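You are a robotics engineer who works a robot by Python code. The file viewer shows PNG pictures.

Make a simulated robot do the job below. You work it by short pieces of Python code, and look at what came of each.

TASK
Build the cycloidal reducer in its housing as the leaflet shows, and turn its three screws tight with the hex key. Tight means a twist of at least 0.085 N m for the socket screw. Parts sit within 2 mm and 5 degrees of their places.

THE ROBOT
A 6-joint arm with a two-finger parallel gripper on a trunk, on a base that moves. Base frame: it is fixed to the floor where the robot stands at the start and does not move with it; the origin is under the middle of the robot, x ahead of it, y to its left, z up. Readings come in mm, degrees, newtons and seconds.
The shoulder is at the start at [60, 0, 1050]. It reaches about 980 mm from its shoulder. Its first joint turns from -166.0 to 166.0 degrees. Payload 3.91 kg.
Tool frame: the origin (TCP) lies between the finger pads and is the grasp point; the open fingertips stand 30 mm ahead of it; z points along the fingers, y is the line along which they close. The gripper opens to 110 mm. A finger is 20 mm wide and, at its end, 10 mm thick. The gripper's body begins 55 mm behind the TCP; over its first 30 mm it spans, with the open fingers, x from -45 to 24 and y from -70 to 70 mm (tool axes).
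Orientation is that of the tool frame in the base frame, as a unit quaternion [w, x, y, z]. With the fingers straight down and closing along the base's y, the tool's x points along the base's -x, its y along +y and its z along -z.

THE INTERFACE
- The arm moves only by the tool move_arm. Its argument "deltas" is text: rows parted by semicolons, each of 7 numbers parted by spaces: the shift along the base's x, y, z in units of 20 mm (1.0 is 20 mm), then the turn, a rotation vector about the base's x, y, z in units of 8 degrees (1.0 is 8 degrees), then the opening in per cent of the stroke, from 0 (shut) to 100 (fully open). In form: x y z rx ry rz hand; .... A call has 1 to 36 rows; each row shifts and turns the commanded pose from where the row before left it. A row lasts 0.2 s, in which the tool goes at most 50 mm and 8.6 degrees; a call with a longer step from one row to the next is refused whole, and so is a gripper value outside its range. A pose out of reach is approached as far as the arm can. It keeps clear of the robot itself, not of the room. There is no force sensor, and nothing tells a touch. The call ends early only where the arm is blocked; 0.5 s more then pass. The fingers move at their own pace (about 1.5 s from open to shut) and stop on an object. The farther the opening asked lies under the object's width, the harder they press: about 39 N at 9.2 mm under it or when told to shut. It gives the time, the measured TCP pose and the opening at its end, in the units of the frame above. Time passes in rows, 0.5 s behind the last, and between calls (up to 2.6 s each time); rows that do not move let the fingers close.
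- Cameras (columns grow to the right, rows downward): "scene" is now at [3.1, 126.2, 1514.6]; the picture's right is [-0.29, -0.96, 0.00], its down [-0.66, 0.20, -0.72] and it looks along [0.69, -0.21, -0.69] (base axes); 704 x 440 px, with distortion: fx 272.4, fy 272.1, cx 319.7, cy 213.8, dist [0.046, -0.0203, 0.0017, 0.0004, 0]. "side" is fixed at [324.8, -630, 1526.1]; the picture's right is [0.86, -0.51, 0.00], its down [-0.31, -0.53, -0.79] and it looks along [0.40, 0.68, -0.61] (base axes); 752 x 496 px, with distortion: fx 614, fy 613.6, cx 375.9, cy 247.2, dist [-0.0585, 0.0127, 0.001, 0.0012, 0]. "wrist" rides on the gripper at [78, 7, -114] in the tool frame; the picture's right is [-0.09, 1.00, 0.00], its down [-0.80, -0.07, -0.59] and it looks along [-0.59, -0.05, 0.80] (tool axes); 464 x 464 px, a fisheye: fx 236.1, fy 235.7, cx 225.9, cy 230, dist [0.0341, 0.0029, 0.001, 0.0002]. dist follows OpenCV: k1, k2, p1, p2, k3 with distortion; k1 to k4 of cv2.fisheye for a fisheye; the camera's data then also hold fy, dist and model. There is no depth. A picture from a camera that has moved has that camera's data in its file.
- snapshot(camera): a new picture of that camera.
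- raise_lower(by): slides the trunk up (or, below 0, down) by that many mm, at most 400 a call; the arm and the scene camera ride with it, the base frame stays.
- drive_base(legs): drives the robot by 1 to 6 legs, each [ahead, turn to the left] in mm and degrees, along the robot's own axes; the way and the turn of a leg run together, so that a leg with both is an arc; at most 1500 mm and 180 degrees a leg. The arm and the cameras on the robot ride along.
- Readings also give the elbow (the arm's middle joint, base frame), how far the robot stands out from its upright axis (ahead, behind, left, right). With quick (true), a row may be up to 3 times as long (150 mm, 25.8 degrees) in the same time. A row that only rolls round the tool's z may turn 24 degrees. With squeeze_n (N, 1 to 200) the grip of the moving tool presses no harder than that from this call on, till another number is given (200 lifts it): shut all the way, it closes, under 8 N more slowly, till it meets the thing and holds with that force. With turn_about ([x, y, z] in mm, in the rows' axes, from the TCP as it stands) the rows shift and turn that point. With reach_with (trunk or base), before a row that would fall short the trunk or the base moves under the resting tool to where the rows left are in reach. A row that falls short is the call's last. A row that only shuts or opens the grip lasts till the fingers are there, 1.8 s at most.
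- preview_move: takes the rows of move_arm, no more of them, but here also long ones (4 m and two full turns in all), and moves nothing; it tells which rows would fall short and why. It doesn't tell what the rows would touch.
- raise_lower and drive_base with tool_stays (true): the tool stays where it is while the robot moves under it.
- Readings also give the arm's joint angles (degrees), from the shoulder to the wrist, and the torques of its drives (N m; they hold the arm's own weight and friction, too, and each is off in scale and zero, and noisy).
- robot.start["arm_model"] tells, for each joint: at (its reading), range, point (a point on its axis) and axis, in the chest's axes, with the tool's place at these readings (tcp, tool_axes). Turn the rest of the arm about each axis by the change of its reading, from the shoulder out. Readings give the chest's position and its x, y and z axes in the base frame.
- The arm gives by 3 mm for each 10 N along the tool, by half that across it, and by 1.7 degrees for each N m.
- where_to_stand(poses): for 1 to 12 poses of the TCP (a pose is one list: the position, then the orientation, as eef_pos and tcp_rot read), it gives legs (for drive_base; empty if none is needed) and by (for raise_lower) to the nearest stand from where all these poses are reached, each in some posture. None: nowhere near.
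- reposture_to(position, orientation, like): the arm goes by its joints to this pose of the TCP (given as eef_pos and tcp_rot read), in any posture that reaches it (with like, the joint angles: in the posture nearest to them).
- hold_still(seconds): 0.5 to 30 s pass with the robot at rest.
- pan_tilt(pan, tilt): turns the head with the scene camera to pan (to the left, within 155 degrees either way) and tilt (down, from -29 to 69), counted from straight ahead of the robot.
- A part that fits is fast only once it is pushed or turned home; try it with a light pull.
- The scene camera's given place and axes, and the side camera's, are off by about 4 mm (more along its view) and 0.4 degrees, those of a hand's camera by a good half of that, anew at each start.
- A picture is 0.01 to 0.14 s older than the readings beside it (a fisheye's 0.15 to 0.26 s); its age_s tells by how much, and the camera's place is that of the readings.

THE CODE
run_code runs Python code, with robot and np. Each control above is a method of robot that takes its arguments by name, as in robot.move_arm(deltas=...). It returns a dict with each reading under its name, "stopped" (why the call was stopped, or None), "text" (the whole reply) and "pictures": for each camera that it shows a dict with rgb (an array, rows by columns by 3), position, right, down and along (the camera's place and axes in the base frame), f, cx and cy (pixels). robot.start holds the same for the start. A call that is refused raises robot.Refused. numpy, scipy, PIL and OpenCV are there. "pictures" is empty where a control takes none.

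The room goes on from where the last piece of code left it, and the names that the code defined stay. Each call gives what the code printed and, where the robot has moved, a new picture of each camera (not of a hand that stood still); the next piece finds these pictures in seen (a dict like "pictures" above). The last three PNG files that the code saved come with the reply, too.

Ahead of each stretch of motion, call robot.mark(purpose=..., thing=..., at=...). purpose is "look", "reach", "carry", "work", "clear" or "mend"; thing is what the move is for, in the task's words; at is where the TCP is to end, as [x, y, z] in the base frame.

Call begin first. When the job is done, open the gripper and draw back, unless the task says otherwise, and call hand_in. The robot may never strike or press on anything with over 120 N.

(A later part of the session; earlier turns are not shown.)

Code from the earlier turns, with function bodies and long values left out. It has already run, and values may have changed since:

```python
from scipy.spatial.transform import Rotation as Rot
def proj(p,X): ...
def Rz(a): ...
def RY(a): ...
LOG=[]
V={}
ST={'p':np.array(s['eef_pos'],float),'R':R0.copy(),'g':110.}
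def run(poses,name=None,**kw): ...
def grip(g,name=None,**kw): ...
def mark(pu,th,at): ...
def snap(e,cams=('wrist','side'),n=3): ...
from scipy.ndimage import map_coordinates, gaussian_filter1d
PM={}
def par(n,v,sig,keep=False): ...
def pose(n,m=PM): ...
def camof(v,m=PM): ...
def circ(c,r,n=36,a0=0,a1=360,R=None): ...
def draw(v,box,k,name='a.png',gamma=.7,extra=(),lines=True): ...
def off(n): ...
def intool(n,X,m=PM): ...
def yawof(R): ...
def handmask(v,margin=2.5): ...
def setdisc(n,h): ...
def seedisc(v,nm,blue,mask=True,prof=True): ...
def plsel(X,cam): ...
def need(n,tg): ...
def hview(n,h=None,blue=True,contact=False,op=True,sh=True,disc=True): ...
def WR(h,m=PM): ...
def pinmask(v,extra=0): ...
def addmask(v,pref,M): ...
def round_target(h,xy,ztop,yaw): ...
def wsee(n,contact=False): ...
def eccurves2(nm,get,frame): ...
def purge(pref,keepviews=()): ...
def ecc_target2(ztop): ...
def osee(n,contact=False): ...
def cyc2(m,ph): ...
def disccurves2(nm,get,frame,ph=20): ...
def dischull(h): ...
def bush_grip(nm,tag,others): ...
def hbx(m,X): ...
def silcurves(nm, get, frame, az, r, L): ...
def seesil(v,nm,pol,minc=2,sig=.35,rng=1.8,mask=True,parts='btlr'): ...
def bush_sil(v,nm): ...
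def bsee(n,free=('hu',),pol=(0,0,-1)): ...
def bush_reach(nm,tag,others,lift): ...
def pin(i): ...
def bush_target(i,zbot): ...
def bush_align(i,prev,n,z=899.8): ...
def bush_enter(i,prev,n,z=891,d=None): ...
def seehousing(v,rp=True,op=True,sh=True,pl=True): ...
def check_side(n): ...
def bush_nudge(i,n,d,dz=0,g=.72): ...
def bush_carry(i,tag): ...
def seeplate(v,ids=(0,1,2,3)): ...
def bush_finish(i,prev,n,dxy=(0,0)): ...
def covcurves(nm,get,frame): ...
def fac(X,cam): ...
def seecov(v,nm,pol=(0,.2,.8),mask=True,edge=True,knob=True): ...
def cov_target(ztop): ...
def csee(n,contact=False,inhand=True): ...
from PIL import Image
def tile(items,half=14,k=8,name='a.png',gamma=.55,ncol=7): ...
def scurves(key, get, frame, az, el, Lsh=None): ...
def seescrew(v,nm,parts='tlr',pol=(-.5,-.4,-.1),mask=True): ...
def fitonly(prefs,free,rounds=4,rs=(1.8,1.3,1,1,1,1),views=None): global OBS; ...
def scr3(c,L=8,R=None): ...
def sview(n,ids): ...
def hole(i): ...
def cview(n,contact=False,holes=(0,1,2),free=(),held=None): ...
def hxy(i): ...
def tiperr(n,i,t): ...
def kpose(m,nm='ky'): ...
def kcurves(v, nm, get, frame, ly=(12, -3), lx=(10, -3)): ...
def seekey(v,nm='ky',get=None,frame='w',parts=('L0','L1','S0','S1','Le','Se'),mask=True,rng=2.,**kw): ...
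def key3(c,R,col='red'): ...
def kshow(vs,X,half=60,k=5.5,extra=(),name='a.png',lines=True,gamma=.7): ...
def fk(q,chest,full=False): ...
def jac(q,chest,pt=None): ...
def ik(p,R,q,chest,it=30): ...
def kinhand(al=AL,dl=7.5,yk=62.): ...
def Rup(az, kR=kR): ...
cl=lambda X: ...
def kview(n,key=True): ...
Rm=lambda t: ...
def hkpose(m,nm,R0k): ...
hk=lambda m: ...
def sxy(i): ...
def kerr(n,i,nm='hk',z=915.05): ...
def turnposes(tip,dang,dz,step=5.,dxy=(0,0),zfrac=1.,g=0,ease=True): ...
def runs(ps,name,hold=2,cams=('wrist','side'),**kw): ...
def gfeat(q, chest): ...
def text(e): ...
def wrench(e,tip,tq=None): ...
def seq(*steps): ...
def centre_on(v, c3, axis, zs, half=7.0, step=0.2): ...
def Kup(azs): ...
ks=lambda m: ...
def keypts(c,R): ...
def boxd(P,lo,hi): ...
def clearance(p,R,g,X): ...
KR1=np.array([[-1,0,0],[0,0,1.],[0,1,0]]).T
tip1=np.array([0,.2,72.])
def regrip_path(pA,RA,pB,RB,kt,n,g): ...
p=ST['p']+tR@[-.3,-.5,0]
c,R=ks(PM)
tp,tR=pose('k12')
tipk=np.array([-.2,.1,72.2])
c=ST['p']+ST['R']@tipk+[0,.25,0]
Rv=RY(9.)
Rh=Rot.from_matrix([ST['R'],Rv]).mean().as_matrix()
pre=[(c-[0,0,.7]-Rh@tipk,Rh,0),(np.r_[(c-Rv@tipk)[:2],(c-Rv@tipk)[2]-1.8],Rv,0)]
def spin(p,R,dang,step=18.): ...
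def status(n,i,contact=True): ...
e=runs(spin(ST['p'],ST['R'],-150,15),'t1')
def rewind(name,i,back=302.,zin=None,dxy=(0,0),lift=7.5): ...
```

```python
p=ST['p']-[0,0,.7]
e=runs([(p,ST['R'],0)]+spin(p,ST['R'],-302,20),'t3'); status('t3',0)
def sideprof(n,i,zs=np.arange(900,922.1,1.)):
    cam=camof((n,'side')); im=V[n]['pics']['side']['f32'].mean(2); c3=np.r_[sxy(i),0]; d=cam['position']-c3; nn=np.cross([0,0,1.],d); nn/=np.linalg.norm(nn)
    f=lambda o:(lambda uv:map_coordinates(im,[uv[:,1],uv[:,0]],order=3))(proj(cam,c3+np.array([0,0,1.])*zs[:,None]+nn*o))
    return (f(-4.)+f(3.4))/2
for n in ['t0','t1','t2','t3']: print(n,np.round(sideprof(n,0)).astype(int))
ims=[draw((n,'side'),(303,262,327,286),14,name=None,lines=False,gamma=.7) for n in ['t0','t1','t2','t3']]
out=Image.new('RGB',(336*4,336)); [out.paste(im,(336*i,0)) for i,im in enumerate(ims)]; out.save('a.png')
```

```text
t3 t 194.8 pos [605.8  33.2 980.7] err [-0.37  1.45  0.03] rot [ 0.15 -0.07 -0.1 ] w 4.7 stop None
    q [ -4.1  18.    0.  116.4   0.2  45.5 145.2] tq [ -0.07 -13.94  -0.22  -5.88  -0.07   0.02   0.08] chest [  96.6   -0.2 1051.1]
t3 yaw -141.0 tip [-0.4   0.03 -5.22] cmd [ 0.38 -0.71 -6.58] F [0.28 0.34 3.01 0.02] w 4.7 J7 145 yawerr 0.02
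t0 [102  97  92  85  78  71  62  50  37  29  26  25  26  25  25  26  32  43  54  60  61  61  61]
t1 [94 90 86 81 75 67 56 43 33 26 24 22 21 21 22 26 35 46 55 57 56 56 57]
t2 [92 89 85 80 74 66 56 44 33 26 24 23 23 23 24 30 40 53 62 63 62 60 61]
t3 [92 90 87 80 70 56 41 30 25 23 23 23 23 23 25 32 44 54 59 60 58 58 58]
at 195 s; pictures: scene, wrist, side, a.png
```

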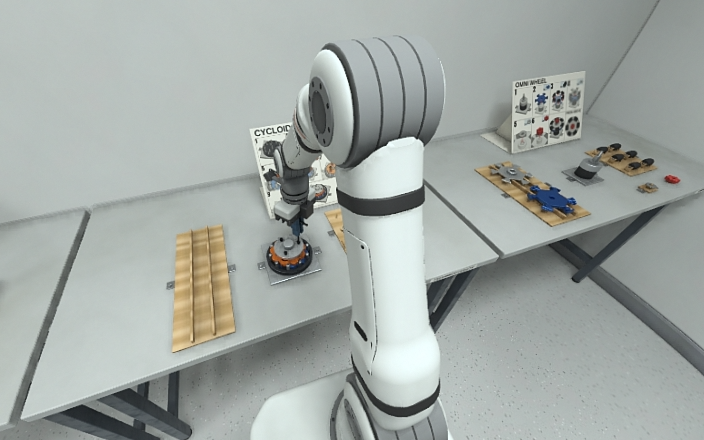

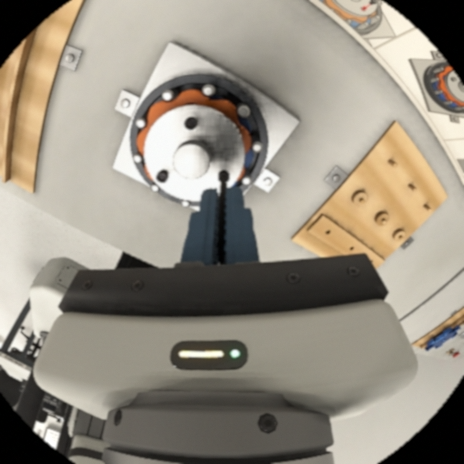

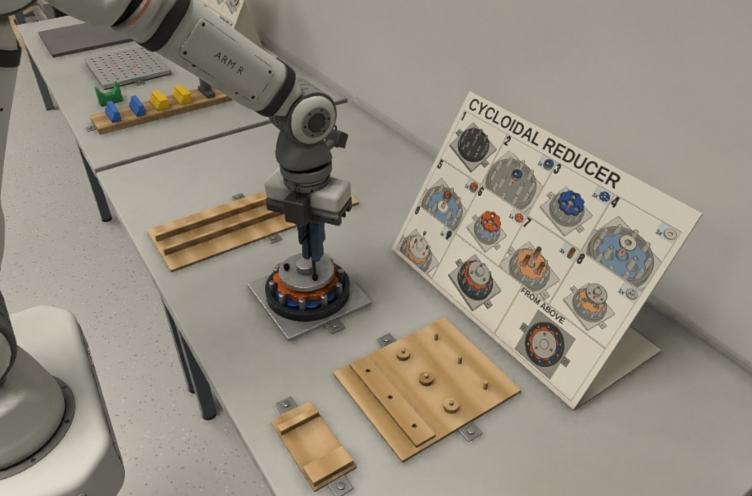

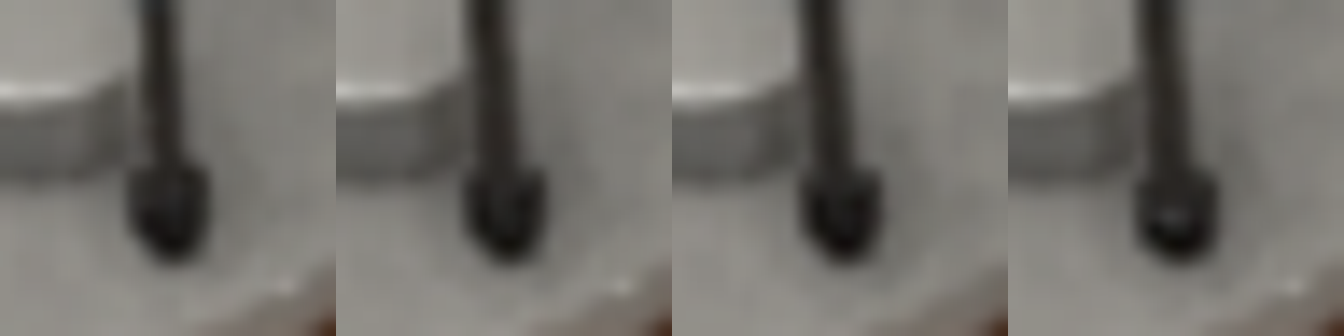

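```python
TURN={0:510,1:0,2:0}
def inok(n,ref,dz=0):
    e=V[n]; F=wrench(e,tipk); return F[2]<8.5
d=rewind('t4',0,zin=ST['p'][2]-.3)
assert inok('t4','t3')
p=ST['p']-[0,0,.4]
e=runs([(p,ST['R'],0)]+spin(p,ST['R'],-302,20),'t5'); status('t5',0); TURN[0]+=300
for n in ['t3','t4','t5']: print(n,np.round(sideprof(n,0)).astype(int))
```

```text
t4 t 199.3 pos [605.8  33.3 980.7] err [-0.37  1.55  0.33] rot [ 0.09 -0.13 -0.23] w 4.7 stop None
    q [  -4.2   17.9    0.   116.5    0.1   45.4 -156.7] tq [  0.15 -14.57  -0.19  -5.84  -0.26   0.11   0.09] chest [  96.8   -0.2 1051.1]
t4 yaw 161.0 tip [-0.54  0.04 -3.6 ] cmd [ 0.38 -0.71 -6.88] F [0.57 1.13 1.93 0.02] w 4.7 J7 -157 yawerr -0.32
t5 t 203.4 pos [606.3  32.7 981.1] err [0.13 0.95 1.13] rot [-0.03 -0.25 -0.21] w 4.7 stop None
    q [ -4.2  18.    0.  116.6   0.   45.3 145.5] tq [  0.56 -14.37  -0.26  -5.07   0.09   0.43   0.02] chest [  96.7   -0.2 1051.1]
t5 yaw -141.0 tip [-0.44 -0.01 -5.96] cmd [ 0.38 -0.71 -7.28] F [ 1.83  0.08  2.24 -0.01] w 4.7 J7 146 yawerr -0.12
t3 [92 90 87 80 70 56 41 30 25 23 23 23 23 23 25 32 44 54 59 60 58 58 58]
t4 [91 89 86 79 69 55 41 30 24 23 24 24 24 24 28 36 48 59 64 64 62 61 62]
t5 [93 91 87 79 65 49 34 25 22 22 24 24 23 25 30 40 52 60 61 60 58 57 58]
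at 203 s; pictures: scene, wrist, side
```

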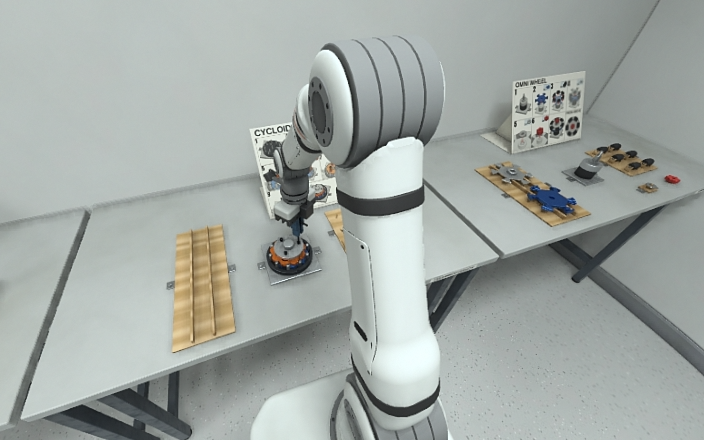

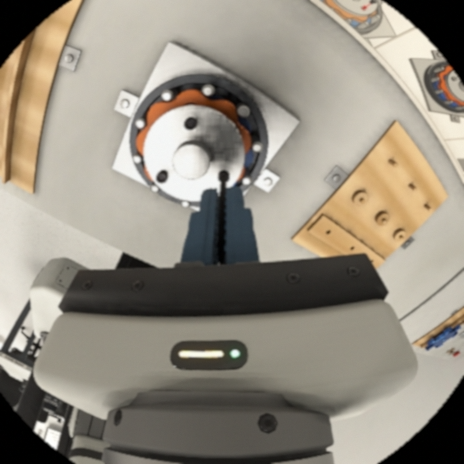

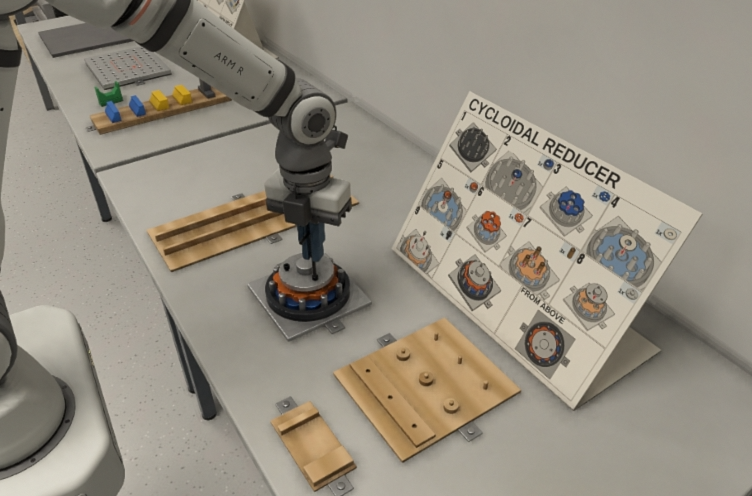

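```python
import io,contextlib
def quiet(f,*a,**k):
    with contextlib.redirect_stdout(io.StringIO()): return f(*a,**k)
def creep(i,step=18.,thr=.1,jmax=169.):
    while LOG[-1]['q'][6]+step<jmax:
        e=quiet(run,[(ST['p'],Rz(-step)@ST['R'],0)]); TURN[i]+=step; T=e['tq'][6]-.055
        print('turned',TURN[i],'J7 %.1f'%e['q'][6],'twist %.2f'%T,'w',e['w'],'yawerr %.2f'%Rot.from_matrix(e['R']@e['cR'].T).as_rotvec(degrees=True)[2],'F',wrench(e,tipk)[:3],'t',e['t'])
        if abs(T)>thr or e['w']>5.3: return True
    return False
d=rewind('t6',0,zin=ST['p'][2]-.3)
assert inok('t6','t5')
p=ST['p']-[0,0,.4]
run([(p,ST['R'],0)]+spin(p,ST['R'],-132,20)); TURN[0]+=130
if abs(LOG[-1]['tq'][6]-.055)<.1: print(creep(0))
e=LOG[-1]; V['t7']=e; e['name']='t7'; e['pics']={}; snap(e); status('t7',0)
```

```text
t6 t 207.9 pos [606.5  33.  981.2] err [0.33 1.25 1.53] rot [-0.13 -0.09 -0.23] w 4.7 stop None
    q [  -4.3   18.1    0.   116.4   -0.2   45.6 -156.3] tq [  0.23 -14.51  -0.37  -5.96   0.18  -0.03   0.  ] chest [  96.7   -0.2 1051.1]
t6 yaw 161.0 tip [-0.42  0.3  -4.4 ] cmd [ 0.38 -0.71 -7.58] F [ 0.19 -0.71  2.36 -0.03] w 4.7 J7 -156 yawerr -0.32
None t 210.1 pos [606.4  32.5 980.7] err [0.23 0.75 1.43] rot [ 0.09 -0.33  0.07] w 4.7 stop None
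    q [ -4.1  18.    0.  116.6   0.1  45.1 -25. ] tq [  1.47 -14.13  -0.11  -5.23  -0.36   0.18   0.03] chest [  96.4    0.  1051.1]
turned 958.0 J7 -6.9 twist -0.04 w 4.7 yawerr 0.02 F [0.3  0.61 3.56] t 210.8
turned 976.0 J7 10.6 twist 0.03 w 4.7 yawerr 0.00 F [0.36 1.68 3.41] t 211.3
turned 994.0 J7 28.7 twist 0.02 w 4.7 yawerr 0.04 F [0.92 2.11 0.84] t 212.0
turned 1012.0 J7 47.2 twist -0.01 w 4.7 yawerr -0.33 F [0.76 2.26 0.51] t 212.7
turned 1030.0 J7 65.1 twist 0.03 w 4.7 yawerr -0.34 F [0.62 2.78 0.31] t 213.3
turned 1048.0 J7 83.2 twist -0.04 w 4.7 yawerr -0.29 F [-0.15  0.19  0.95] t 213.8
turned 1066.0 J7 101.0 twist 0.03 w 4.7 yawerr 0.03 F [ 0.21  0.28 -0.11] t 214.6
turned 1084.0 J7 119.2 twist -0.07 w 4.7 yawerr -0.32 F [-0.4  -0.03  1.16] t 215.2
turned 1102.0 J7 137.0 twist 0.05 w 4.7 yawerr 0.03 F [0.28 0.22 0.14] t 216.0
turned 1120.0 J7 155.2 twist -0.06 w 4.7 yawerr -0.15 F [-0.23  0.07  0.92] t 216.6
False
t7 yaw -151.0 tip [-2.44  0.12 -6.89] cmd [ 0.38 -0.71 -7.98] F [-0.23  0.07  0.92 -0.06] w 4.7 J7 155 yawerr -0.01
at 217 s; pictures: scene, wrist, side
```

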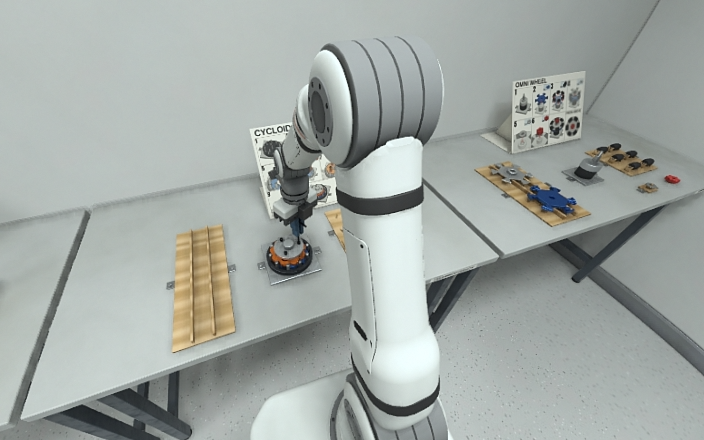

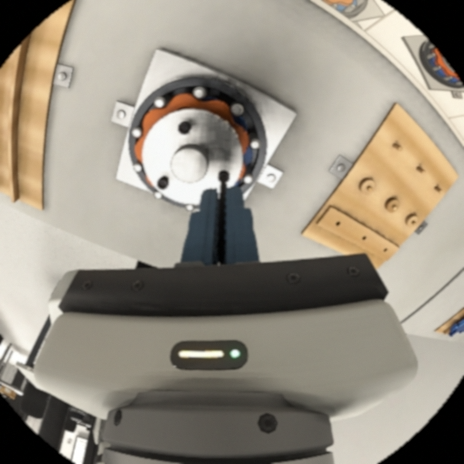

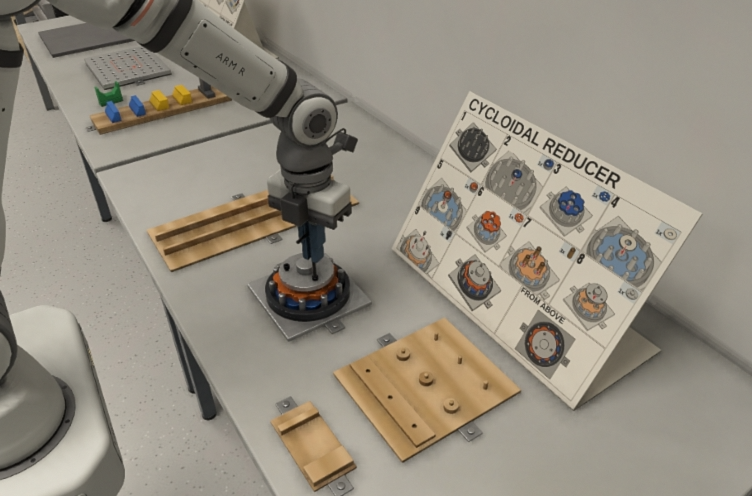

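```python
d=rewind('t8',0,zin=ST['p'][2]-1.0,dxy=(0,.1))
assert inok('t8','t5')
TURN[0]-=2
print(creep(0))
e=LOG[-1]; V['t9']=e; e['name']='t9'; e['pics']={}; snap(e); status('t9',0)
for n in ['t5','t7','t9']: print(n,np.round(sideprof(n,0)).astype(int))
```

```text
t8 t 221.1 pos [605.9  33.2 980.2] err [-0.27  1.35  1.93] rot [ 0.08 -0.14 -0.18] w 4.7 stop None
    q [  -4.3   18.1    0.   116.5   -0.1   45.3 -146.5] tq [ -0.19 -14.48  -0.17  -6.05  -0.11   0.27   0.08] chest [  96.8   -0.2 1051. ]
t8 yaw 151.0 tip [-0.52  0.13 -4.23] cmd [ 0.38 -0.61 -8.98] F [1.12 0.37 1.24 0.01] w 4.7 J7 -146 yawerr -0.24
turned 1136.0 J7 -128.4 twist -0.00 w 4.7 yawerr -0.29 F [-0.18  0.18  3.59] t 221.8
turned 1154.0 J7 -110.7 twist 0.03 w 4.7 yawerr 0.00 F [ 0.1  -0.02  3.66] t 222.4
turned 1172.0 J7 -92.5 twist -0.00 w 4.7 yawerr -0.03 F [ 0.04 -0.05  3.39] t 223.1
turned 1190.0 J7 -74.5 twist -0.00 w 4.7 yawerr 0.04 F [ 0.56 -0.12  2.68] t 223.6
turned 1208.0 J7 -56.4 twist 0.00 w 4.7 yawerr -0.07 F [ 0.05 -0.08  1.67] t 224.2
turned 1226.0 J7 -38.2 twist -0.03 w 4.7 yawerr -0.18 F [ 0.31 -0.24  0.22] t 224.8
turned 1244.0 J7 -20.3 twist -0.06 w 4.7 yawerr 0.07 F [ 0.2  -0.59  0.7 ] t 225.4
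turned 1262.0 J7 -2.9 twist -0.04 w 4.7 yawerr -0.12 F [-0.49 -0.74  0.27] t 226.0
turned 1280.0 J7 15.0 twist 0.07 w 4.7 yawerr -0.02 F [-0.02  0.38  0.42] t 226.8
turned 1298.0 J7 33.7 twist -0.00 w 4.7 yawerr -0.43 F [-0.14  0.09  2.27] t 227.5
turned 1316.0 J7 51.1 twist -0.00 w 4.7 yawerr -0.18 F [0.07 1.6  0.99] t 228.1
turned 1334.0 J7 69.0 twist -0.07 w 4.7 yawerr -0.09 F [-0.3  -0.21  0.76] t 228.6
turned 1352.0 J7 87.1 twist -0.06 w 4.7 yawerr -0.19 F [-0.42  0.05  1.12] t 229.2
turned 1370.0 J7 104.9 twist 0.03 w 4.7 yawerr -0.03 F [ 0.27  0.22 -0.09] t 230.0
turned 1388.0 J7 123.7 twist -0.00 w 4.7 yawerr -0.33 F [ 1.51 -0.7   0.47] t 230.7
turned 1406.0 J7 141.2 twist -0.04 w 4.7 yawerr -0.29 F [0.94 1.73 0.49] t 231.2
turned 1424.0 J7 159.6 twist 0.05 w 4.7 yawerr -0.18 F [2.74 0.81 0.86] t 232.0
False
t9 yaw -155.0 tip [-0.45 -0.03 -7.55] cmd [ 0.38 -0.61 -8.98] F [2.74 0.81 0.86 0.07] w 4.7 J7 160 yawerr -0.23
t5 [93 91 87 79 65 49 34 25 22 22 24 24 23 25 30 40 52 60 61 60 58 57 58]
t7 [93 90 83 70 54 38 27 23 22 22 22 22 24 29 39 49 57 59 59 58 57 58 59]
t9 [95 90 79 61 43 29 22 21 22 22 23 24 27 34 45 54 59 59 58 57 57 58 59]
at 232 s; pictures: scene, wrist, side
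```

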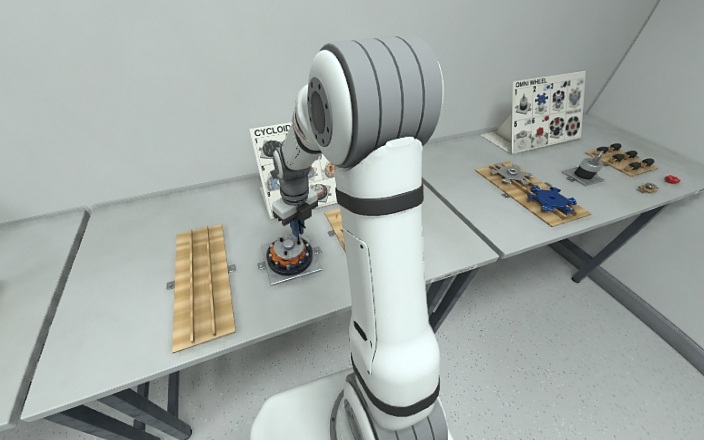

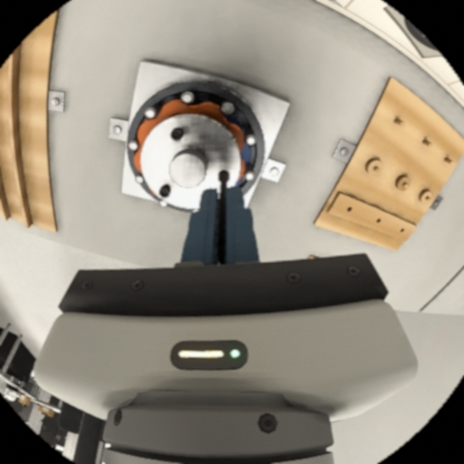

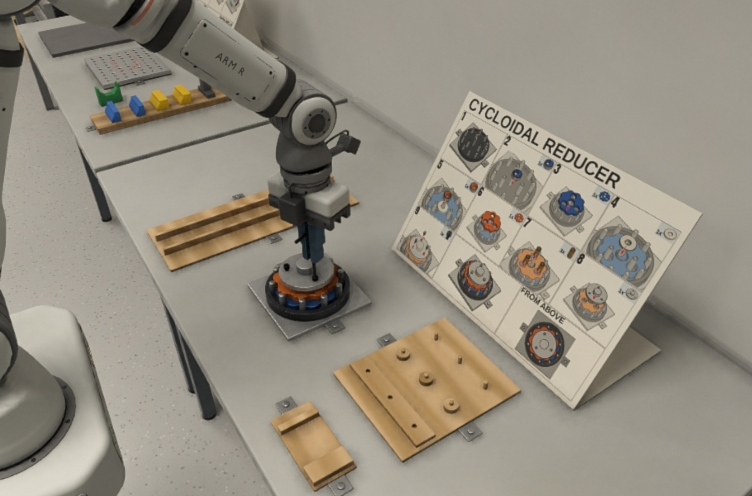

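```python
ns=['t0','t3','t5','t7','t9']
ims=[draw((n,'side'),(304,264,326,286),13,name=None,lines=False,gamma=.7,extra=[(cl(circ(np.r_[sxy(0)-[.3,-.1],905.8],5)),'lime')]) for n in ns]
ims2=[draw((n,'side'),(304,264,326,286),13,name=None,lines=False,gamma=.7) for n in ns]
w=ims[0].width; out=Image.new('RGB',(w*5,w*2)); [out.paste(im,(w*i,0)) for i,im in enumerate(ims)]; [out.paste(im,(w*i,w)) for i,im in enumerate(ims2)]; out.save('a.png')
def midprof(n,i,zs=np.arange(896,910.1,.5)):
    cam=camof((n,'side')); im=V[n]['pics']['side']['f32'].mean(2); c3=np.r_[sxy(i),0]; d=cam['position']-c3; nn=np.cross([0,0,1.],d); nn/=np.linalg.norm(nn)
    uv=proj(cam,c3+np.array([0,0,1.])*zs[:,None]-nn*.3); return map_coordinates(im,[uv[:,1],uv[:,0]],order=3)
for n in ns: print(n,np.round(midprof(n,0)).astype(int))
cam=camof(('t9','side')); d=cam['position']-np.r_[sxy(0),906]; print('tan el',d[2]/np.hypot(*d[:2]))
```

```text
t0 [107 106 105 104 104 104 104 103 102  99  94  87  77  64  51  37  26  17  11   8   6   6   7   8  10  10  11  11  12]
t3 [104 102 101  99  98  97  96  95  93  91  86  80  71  59  47  34  23  15   9   5   4   4   6   9  13  18  23  27  29]
t5 [102 101 100  99  98  97  95  94  92  89  85  79  70  59  47  35  24  16  10   7   5   5   7  10  13  17  20  22  24]
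t7 [101 100  99  98  97  96  95  94  92  88  83  76  67  55  43  31  20  13   8   7   8  13  19  25  28  28  25  22  18]
t9 [103 102 102 102 102 102 101  98  92  83  71  59  46  34  23  15   9   6   5   6   8  11  14  17  18  19  18  17  17]
tan el 0.862582135036951
at 232 s; pictures: a.png
```

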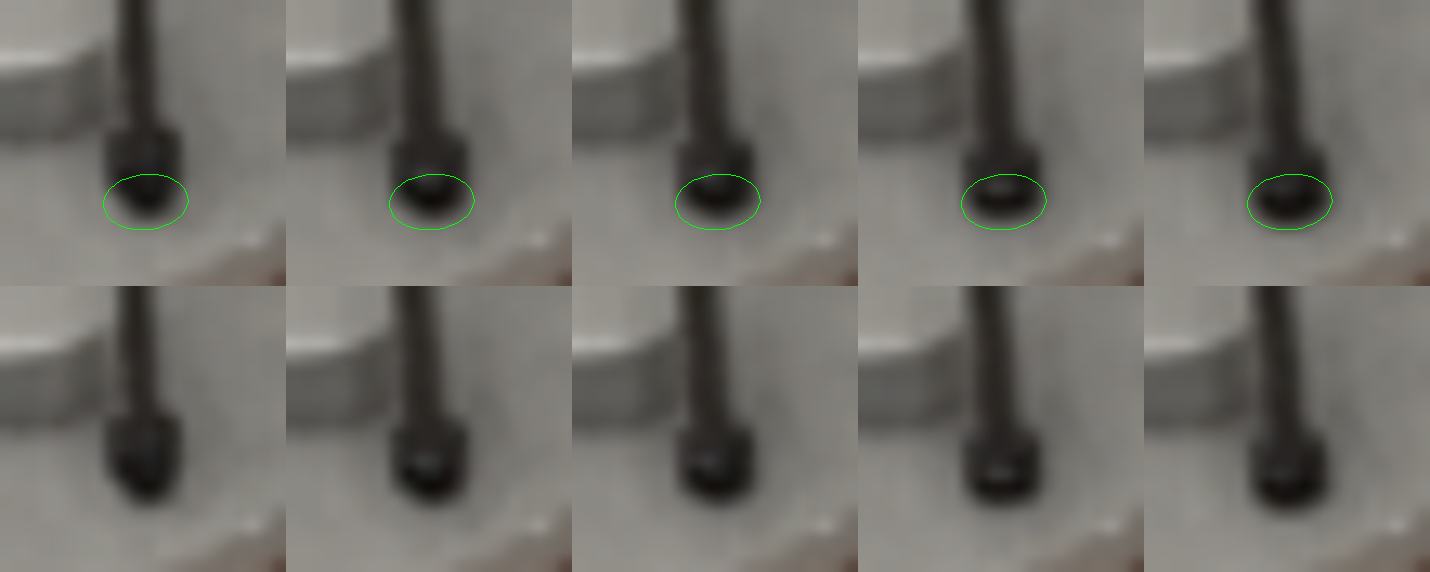

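```python
d=rewind('t10',0,back=242,zin=ST['p'][2]-.5,dxy=(0.1,0))
assert inok('t10','t5')
TURN[0]-=2
print(creep(0,step=16.))
e=LOG[-1]; V['t11']=e; e['name']='t11'; e['pics']={}; snap(e); status('t11',0)
for n in ['t9','t11']: print(n,np.round(midprof(n,0)).astype(int))
```

```text
t10 t 235.9 pos [606.1  32.5 980. ] err [-0.17  0.65  2.23] rot [ 0.32 -0.01 -0.24] w 4.7 stop None
    q [ -4.1  18.3   0.  116.5   0.4  45.3 -82.9] tq [  0.41 -14.53  -0.19  -6.33  -0.25  -0.17   0.05] chest [  96.8   -0.1 1051.1]
t10 yaw 87.0 tip [ 0.02  1.04 -5.82] cmd [ 0.48 -0.61 -9.48] F [-0.62  1.04  2.31 -0.01] w 4.7 J7 -83 yawerr -0.23
turned 1438.0 J7 -66.9 twist -0.03 w 4.7 yawerr -0.28 F [2.14 1.48 0.48] t 236.6
turned 1454.0 J7 -50.8 twist -0.03 w 4.7 yawerr -0.08 F [-0.03  0.09  1.15] t 237.1
turned 1470.0 J7 -34.8 twist 0.12 w 4.7 yawerr 0.01 F [ 0.44 -0.46  1.1 ] t 237.9
True
t11 yaw 39.0 tip [ 0.6   0.49 -8.27] cmd [ 0.48 -0.61 -9.48] F [ 0.44 -0.46  1.1   0.15] w 4.7 J7 -35 yawerr 0.09
t9 [103 102 102 102 102 102 101  98  92  83  71  59  46  34  23  15   9   6   5   6   8  11  14  17  18  19  18  17  17]
t11 [99 97 96 96 96 97 96 93 88 79 67 55 43 31 22 14  9  6  5  6  8 10 11 13 15 16 16 17 17]
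at 238 s; pictures: scene, wrist, side
```

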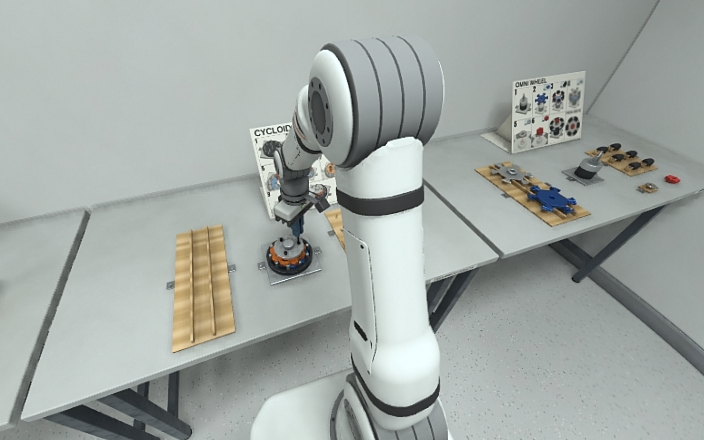

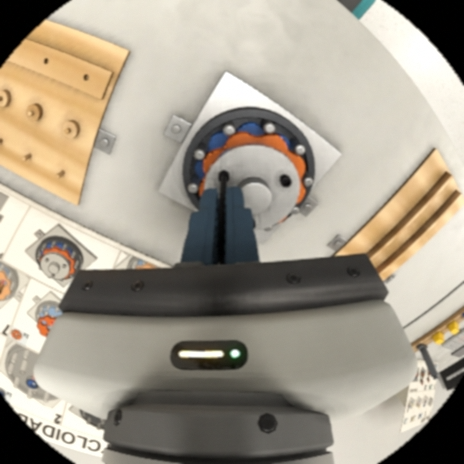

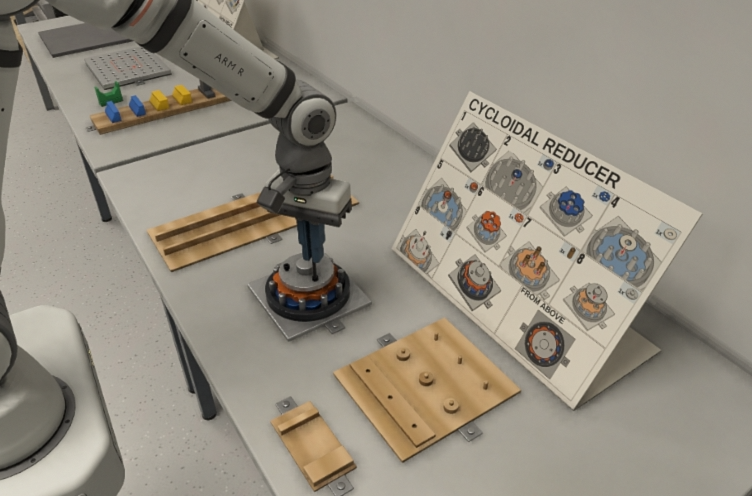

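```python
Z7=np.mean([e['tq'][6] for e in LOG[-75:-1]]); print('J7 zero',Z7,np.std([e['tq'][6] for e in LOG[-75:-1]]))
def nip(i,step=5.,goal=.2,nmax=6):
    hist=[]
    for k in range(nmax):
        e=quiet(run,[(ST['p'],Rz(-step)@ST['R'],0)]*2); TURN[i]+=step; T=e['tq'][6]-Z7; hist.append(T)
        print('turned',TURN[i],'J7 %.1f'%e['q'][6],'twist %.2f'%T,'w',e['w'],'yawerr %.2f'%Rot.from_matrix(e['R']@e['cR'].T).as_rotvec(degrees=True)[2],'F',wrench(e,tipk)[:3],'t',e['t'])
        if T>goal or e['w']>5.5: break
nip(0,nmax=4)
e=LOG[-1]; V['t12']=e; e['name']='t12'; e['pics']={}; snap(e); status('t12',0)
```

```text
J7 zero 0.04743243243243243 0.03288229667501668
turned 1475.0 J7 -29.8 twist 0.13 w 4.7 yawerr -0.17 F [-0.26 -0.42  0.43] t 238.4
turned 1480.0 J7 -24.9 twist 0.16 w 4.8 yawerr -0.15 F [-0.43 -0.32  0.63] t 238.9
turned 1485.0 J7 -20.1 twist 0.21 w 5.0 yawerr 0.24 F [-0.01 -0.32  0.27] t 239.4
t12 yaw 24.0 tip [ 0.25  0.29 -8.32] cmd [ 0.48 -0.61 -9.48] F [-0.01 -0.32  0.27  0.23] w 5.0 J7 -20 yawerr 1.28
at 239 s; pictures: scene, wrist, side
```

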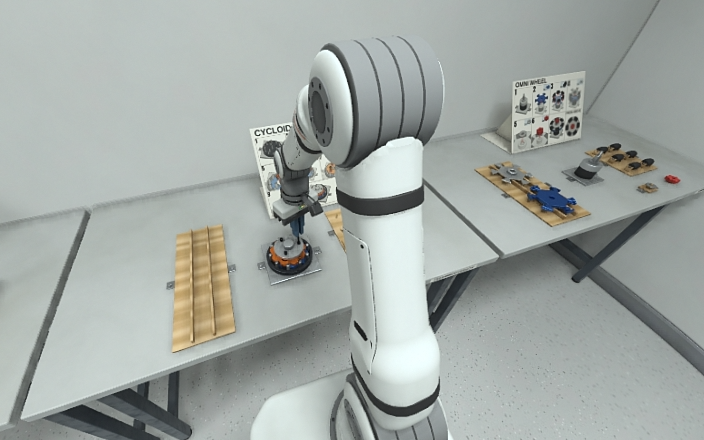

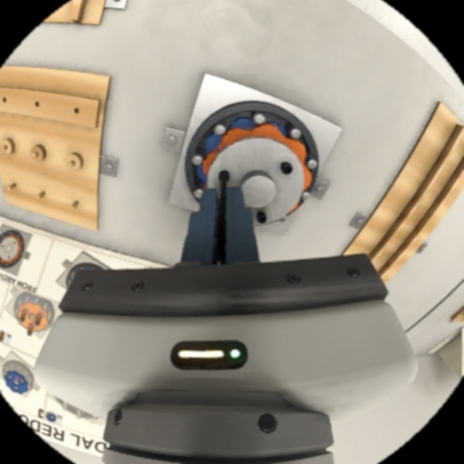

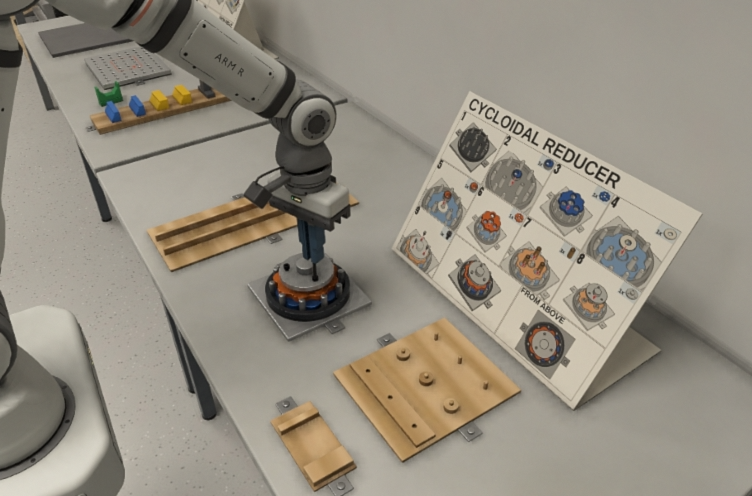

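```python
p=ST['p'].copy(); R=Rz(4)@ST['R']
run([(p,R,0)]); print('unloaded twist',LOG[-1]['tq'][6]-Z7)
def hop(i,yaw,name,off_=(.1,-.75),ztip=917.8):
    p,R=ST['p'].copy(),ST['R'].copy(); y0=yawof(R); J=LOG[-1]['q'][6]; dy=yaw-y0
    while J-dy>175: dy+=360
    while J-dy<-175: dy-=360
    pt=np.r_[sxy(i)+off_,ztip+tipk[2]]; zt=927+tipk[2]; n=max(5,int(np.ceil(abs(dy)/20)))
    ps=[(np.r_[p[:2],p[2]+4],R,0),(np.r_[p[:2],p[2]+12],R,0)]
    w=np.r_[.5,np.ones(n-1),.5]; T=np.cumsum(w)/w.sum()
    for t in T:
        s=t*t*(3-2*t); ps.append((np.r_[p[:2]+(pt-p)[:2]*s,zt-3*(2*t-1)**4],Rz(dy*t)@R,0))
    R2=ps[-1][1]; ps+=[(pt+[0,0,2.5],R2,0),(pt,R2,0)]
    mark('carry','hex key',pt-[0,0,7]); e=runs(ps,name,quick=True); return status(name,i,contact=False)
d=hop(1,126,'u0')
for cam in('wrist','side'):
    c3=np.r_[sxy(1),915.05]; nn,a=centre_on(('u0',cam),c3,[0,0,1],[-5,-4,-3,-2],half=8); nn,b=centre_on(('u0',cam),c3,[0,0,1],[13,15,17,19],half=6); print(cam,nn[:2],a.mean(0),b.mean(0))
tp,tR=pose('u0'); kk=key3(tp+tR@(tipk-[0,0,92]),tR@KR1,'yellow')
draw(('u0','wrist'),(180,140,270,215),11,extra=kk+scr3(PM['st1'],3.3),lines=False)
draw(('u0','side'),(280,215,350,290),11,name='b.png',extra=kk,lines=False)
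```

```text
None t 239.9 pos [605.7  32.9 980.2] err [-0.57  1.05  2.43] rot [-0.03 -0.36 -0.46] w 4.7 stop None
    q [ -4.2  18.1   0.  116.8   0.1  44.9 -23.4] tq [ -0.86 -15.3   -0.11  -5.82   0.1    0.24   0.09] chest [  96.8   -0.2 1051.1]
unloaded twist 0.04256756756756757
u0 t 242.3 pos [630.6  79.8 990. ] err [0.81 1.75 0.  ] rot [ 0.26 -0.   -0.26] w 4.7 stop None
    q [  -9.5   20.6    0.   110.5    0.2   48.8 -116.3] tq [  0.08 -17.26  -0.42  -6.96  -0.01   0.04   0.07] chest [  96.7   -0.2 1051. ]
u0 yaw 126.0 tip [0.26 0.67 4.02] cmd [ 0.1  -0.75  2.75] F [ 0.33  0.08 -0.86  0.02] w 4.7 J7 -116 yawerr -0.20
wrist [0.87 0.49] [0.09 8.58] [0.38 4.09]
side [ 0.92 -0.4 ] [0.25 9.2 ] [-1.1   3.93]
at 242 s; pictures: scene, wrist, side, a.png, b.png
```

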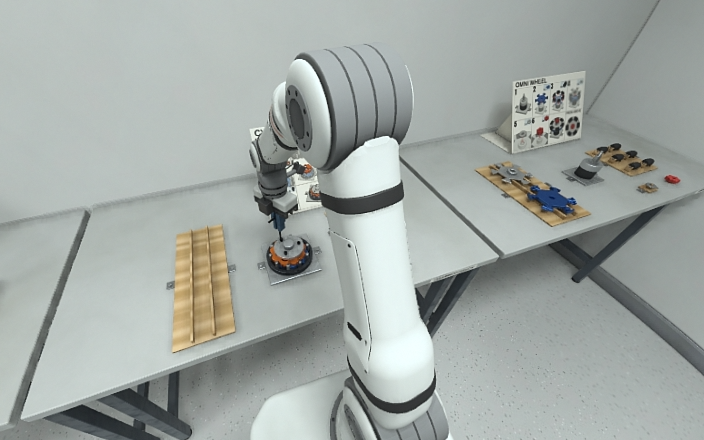

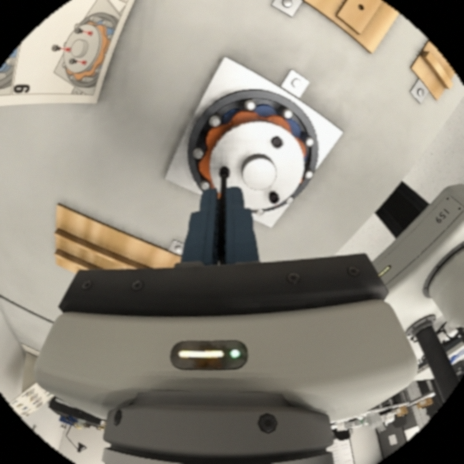

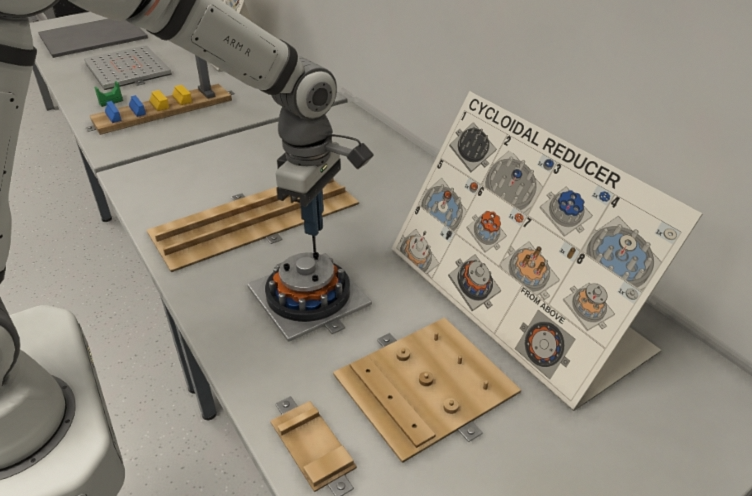

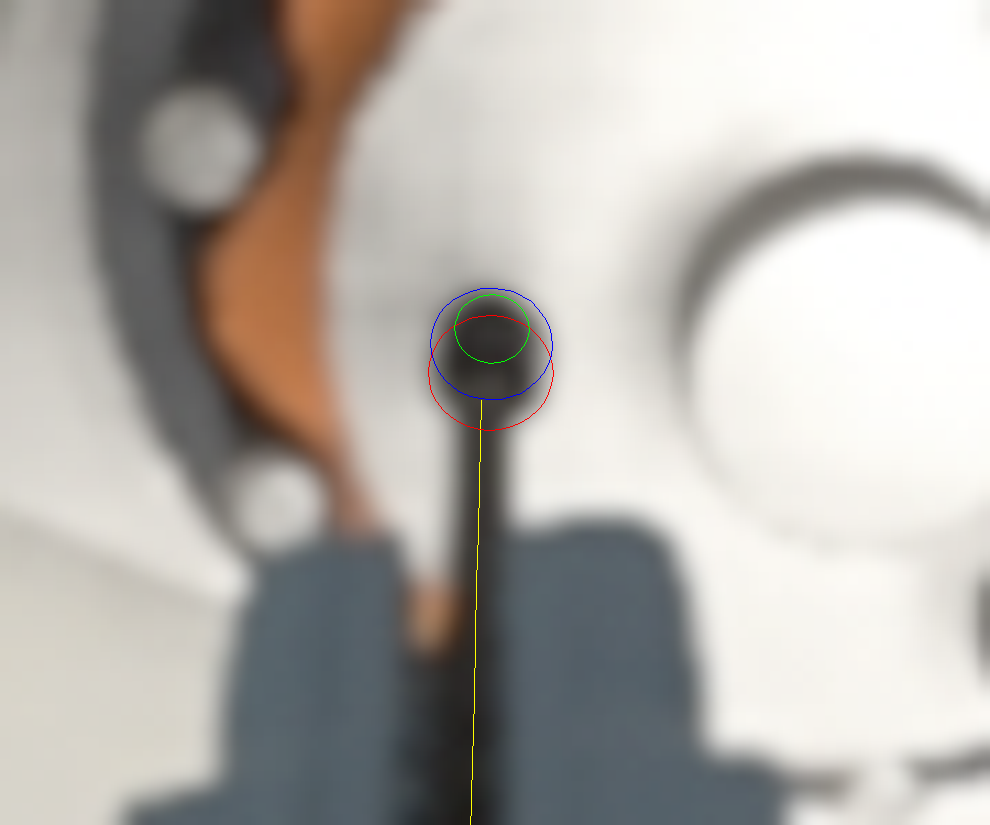

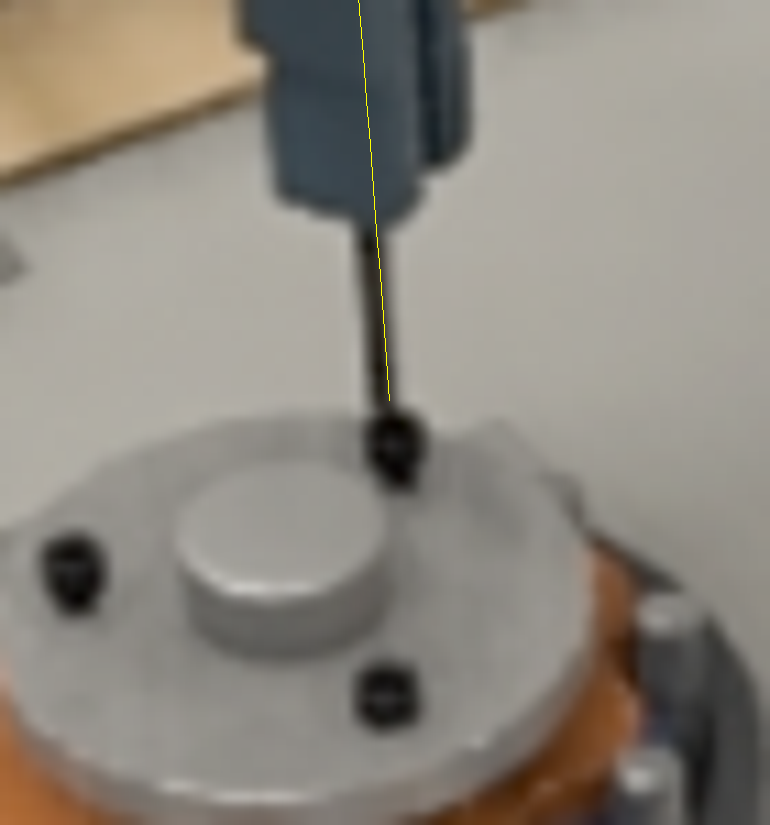

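```python
mark('work','screw',np.r_[sxy(1),915.05+tipk[2]-8])
def direct(n,i,zh=915.05):
    out=[]
    for cam in('wrist','side'):
        c3=np.r_[sxy(i),zh]; nn,a=centre_on((n,cam),c3,[0,0,1],[-4,-3,-2],half=8); nn,b=centre_on((n,cam),c3,[0,0,1],[13,15,17,19] if cam=='wrist' else [8,10,12,14],half=6); print(' ',cam,nn[:2],'head',a.mean(0),'key',b.mean(0))
p=ST['p']+[.25,-.35,0]; R=ST['R']
e=runs([(p-[0,0,z],R,0) for z in(1,2.5,4,5.5,6.3)],'u1',hold=1); status('u1',1); direct('u1',1)
```

```text
u1 t 243.8 pos [629.4  79.1 984.5] err [-0.64  1.4   0.8 ] rot [ 0.1  -0.31 -0.36] w 4.7 stop None
    q [  -9.4   21.     0.   111.1   -0.1   47.6 -116.2] tq [ -0.73 -15.65  -0.23  -5.79   0.28   0.53   0.09] chest [  97.    -0.3 1051. ]
u1 yaw 126.0 tip [ 0.61 -0.81 -0.1 ] cmd [ 0.35 -1.1  -3.55] F [ 2.25 -1.09  1.15  0.03] w 4.7 J7 -116 yawerr -0.19
  wrist [0.88 0.48] head [0.12 8.84] key [-0.02  4.25]
  side [ 0.92 -0.4 ] head [0.29 9.23] key [-0.09  3.86]
at 244 s; pictures: scene, wrist, side
```

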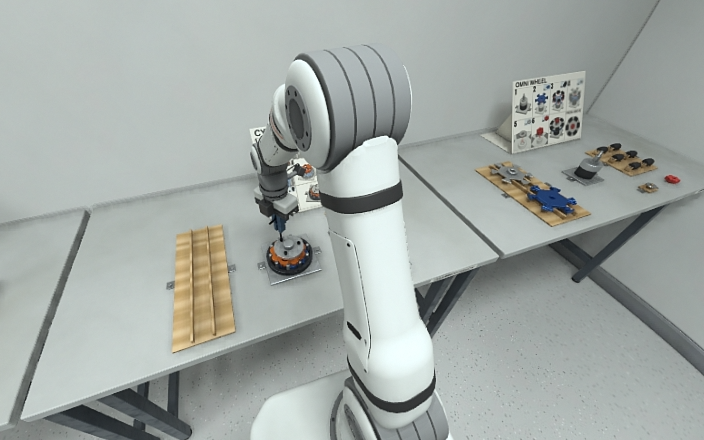

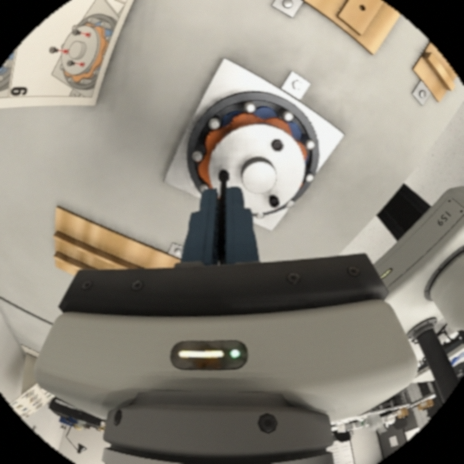

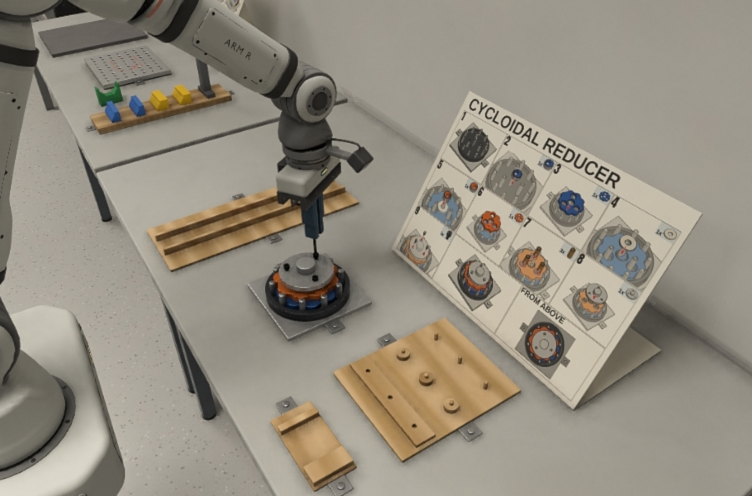

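```python
p=ST['p']+[.3,-.1,-1.8]
e=runs([(p,ST['R'],0)]+spin(p,ST['R'],-276,21),'u2'); status('u2',1); TURN[1]=274
def stroke(i,name,ang=302.,lift=7.5):
    F=wrench(LOG[-1],tipk); dxy=np.clip(F[:2]*.06,-.15,.15)
    quiet(rewind,name+'a',i,zin=ST['p'][2]-.35,dxy=dxy,lift=lift); status(name+'a',i); e=V[name+'a']
    if wrench(e,tipk)[2]>7.5 or e['p'][2]-e['cp'][2]>3.4: print('NOT IN'); return False
    p=ST['p']-[0,0,.48]
    e=quiet(runs,[(p,ST['R'],0)]+spin(p,ST['R'],-ang,21),name); TURN[i]+=ang-2; status(name,i); print('turned',TURN[i],'twist %.2f'%(e['tq'][6]-Z7))
    return abs(e['tq'][6]-Z7)<.1
ok=stroke(1,'u3')
```

```text
u2 t 247.5 pos [630.2  78.7 984. ] err [-0.14  1.1   2.1 ] rot [ 0.28 -0.16 -0.45] w 4.7 stop None
    q [ -9.3  21.1   0.  111.1   0.4  47.4 159.4] tq [  1.16 -16.59  -0.32  -5.78  -0.39   0.24   0.02] chest [  96.8    0.  1051. ]
u2 yaw -150.0 tip [ 0.53 -0.14 -3.26] cmd [ 0.65 -1.2  -5.35] F [ 0.89  2.18  0.9  -0.02] w 4.7 J7 159 yawerr -0.22
u3a yaw 152.0 tip [ 0.32 -0.27 -2.71] cmd [ 0.7  -1.07 -5.7 ] F [ 0.08 -0.11  2.07  0.  ] w 4.7 J7 -142 yawerr -0.15
u3 yaw -150.0 tip [ 0.06 -0.35 -4.11] cmd [ 0.7  -1.07 -6.18] F [0.74 2.12 2.37 0.05] w 4.7 J7 159 yawerr 0.26
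turned 574.0 twist 0.05
at 256 s; pictures: scene, wrist, side
```

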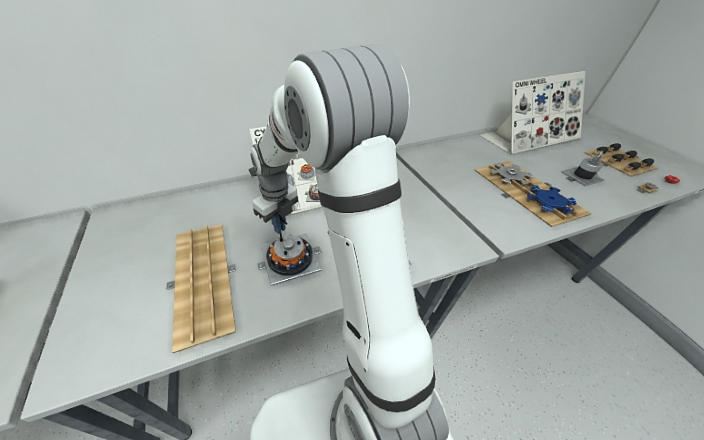

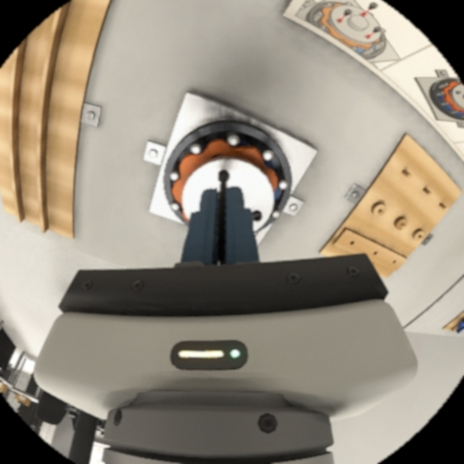

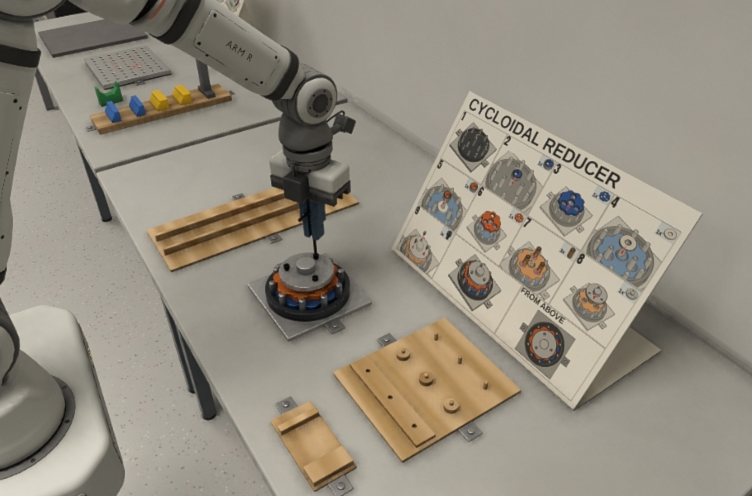

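```python
ok=stroke(1,'u4')
if ok: ok=stroke(1,'u5')
for n in ['u1','u2','u3','u4','u5']:
    if n in V: print(n,np.round(midprof(n,1)).astype(int))
```

```text
u4a yaw 152.0 tip [-0.25 -0.08 -3.13] cmd [ 0.75 -0.94 -6.53] F [0.23 1.63 3.92 0.  ] w 4.7 J7 -143 yawerr -0.16
u4 yaw -150.0 tip [ 0.26 -0.08 -4.89] cmd [ 0.75 -0.94 -7.01] F [ 1.14  2.64  2.95 -0.02] w 4.7 J7 159 yawerr 0.05
turned 874.0 twist -0.01
u5a yaw 152.0 tip [ 0.02 -0.01 -3.08] cmd [ 0.82 -0.79 -7.36] F [-0.51  0.51  3.21  0.03] w 4.7 J7 -142 yawerr -0.23
u5 yaw -150.0 tip [ 0.12 -0.11 -5.78] cmd [ 0.82 -0.79 -7.84] F [0.25 2.02 3.97 0.02] w 4.7 J7 159 yawerr -0.18
turned 1174.0 twist 0.03
u1 [80 80 80 80 81 81 81 81 80 77 73 66 56 46 35 26 18 12  7  4  2  1  1  1  2  3  4  6  8]
u2 [85 85 85 85 85 85 85 85 84 81 76 69 59 48 37 26 17  9  4  0 -1 -1  0  2  5  7  9 12 14]
u3 [84 84 84 84 84 83 83 82 81 79 74 66 56 45 34 24 14  7  2 -1 -1  0  2  4  5  6  6  7  9]
u4 [83 83 83 82 81 81 80 80 79 76 72 64 54 43 31 21 13  7  3  1  1  2  4  7 11 14 16 17 16]
u5 [83 83 83 82 82 81 79 78 76 72 67 59 49 39 28 19 12  6  3  1  1  2  3  5  6  8  9 10 11]
at 273 s; pictures: scene, wrist, side
```

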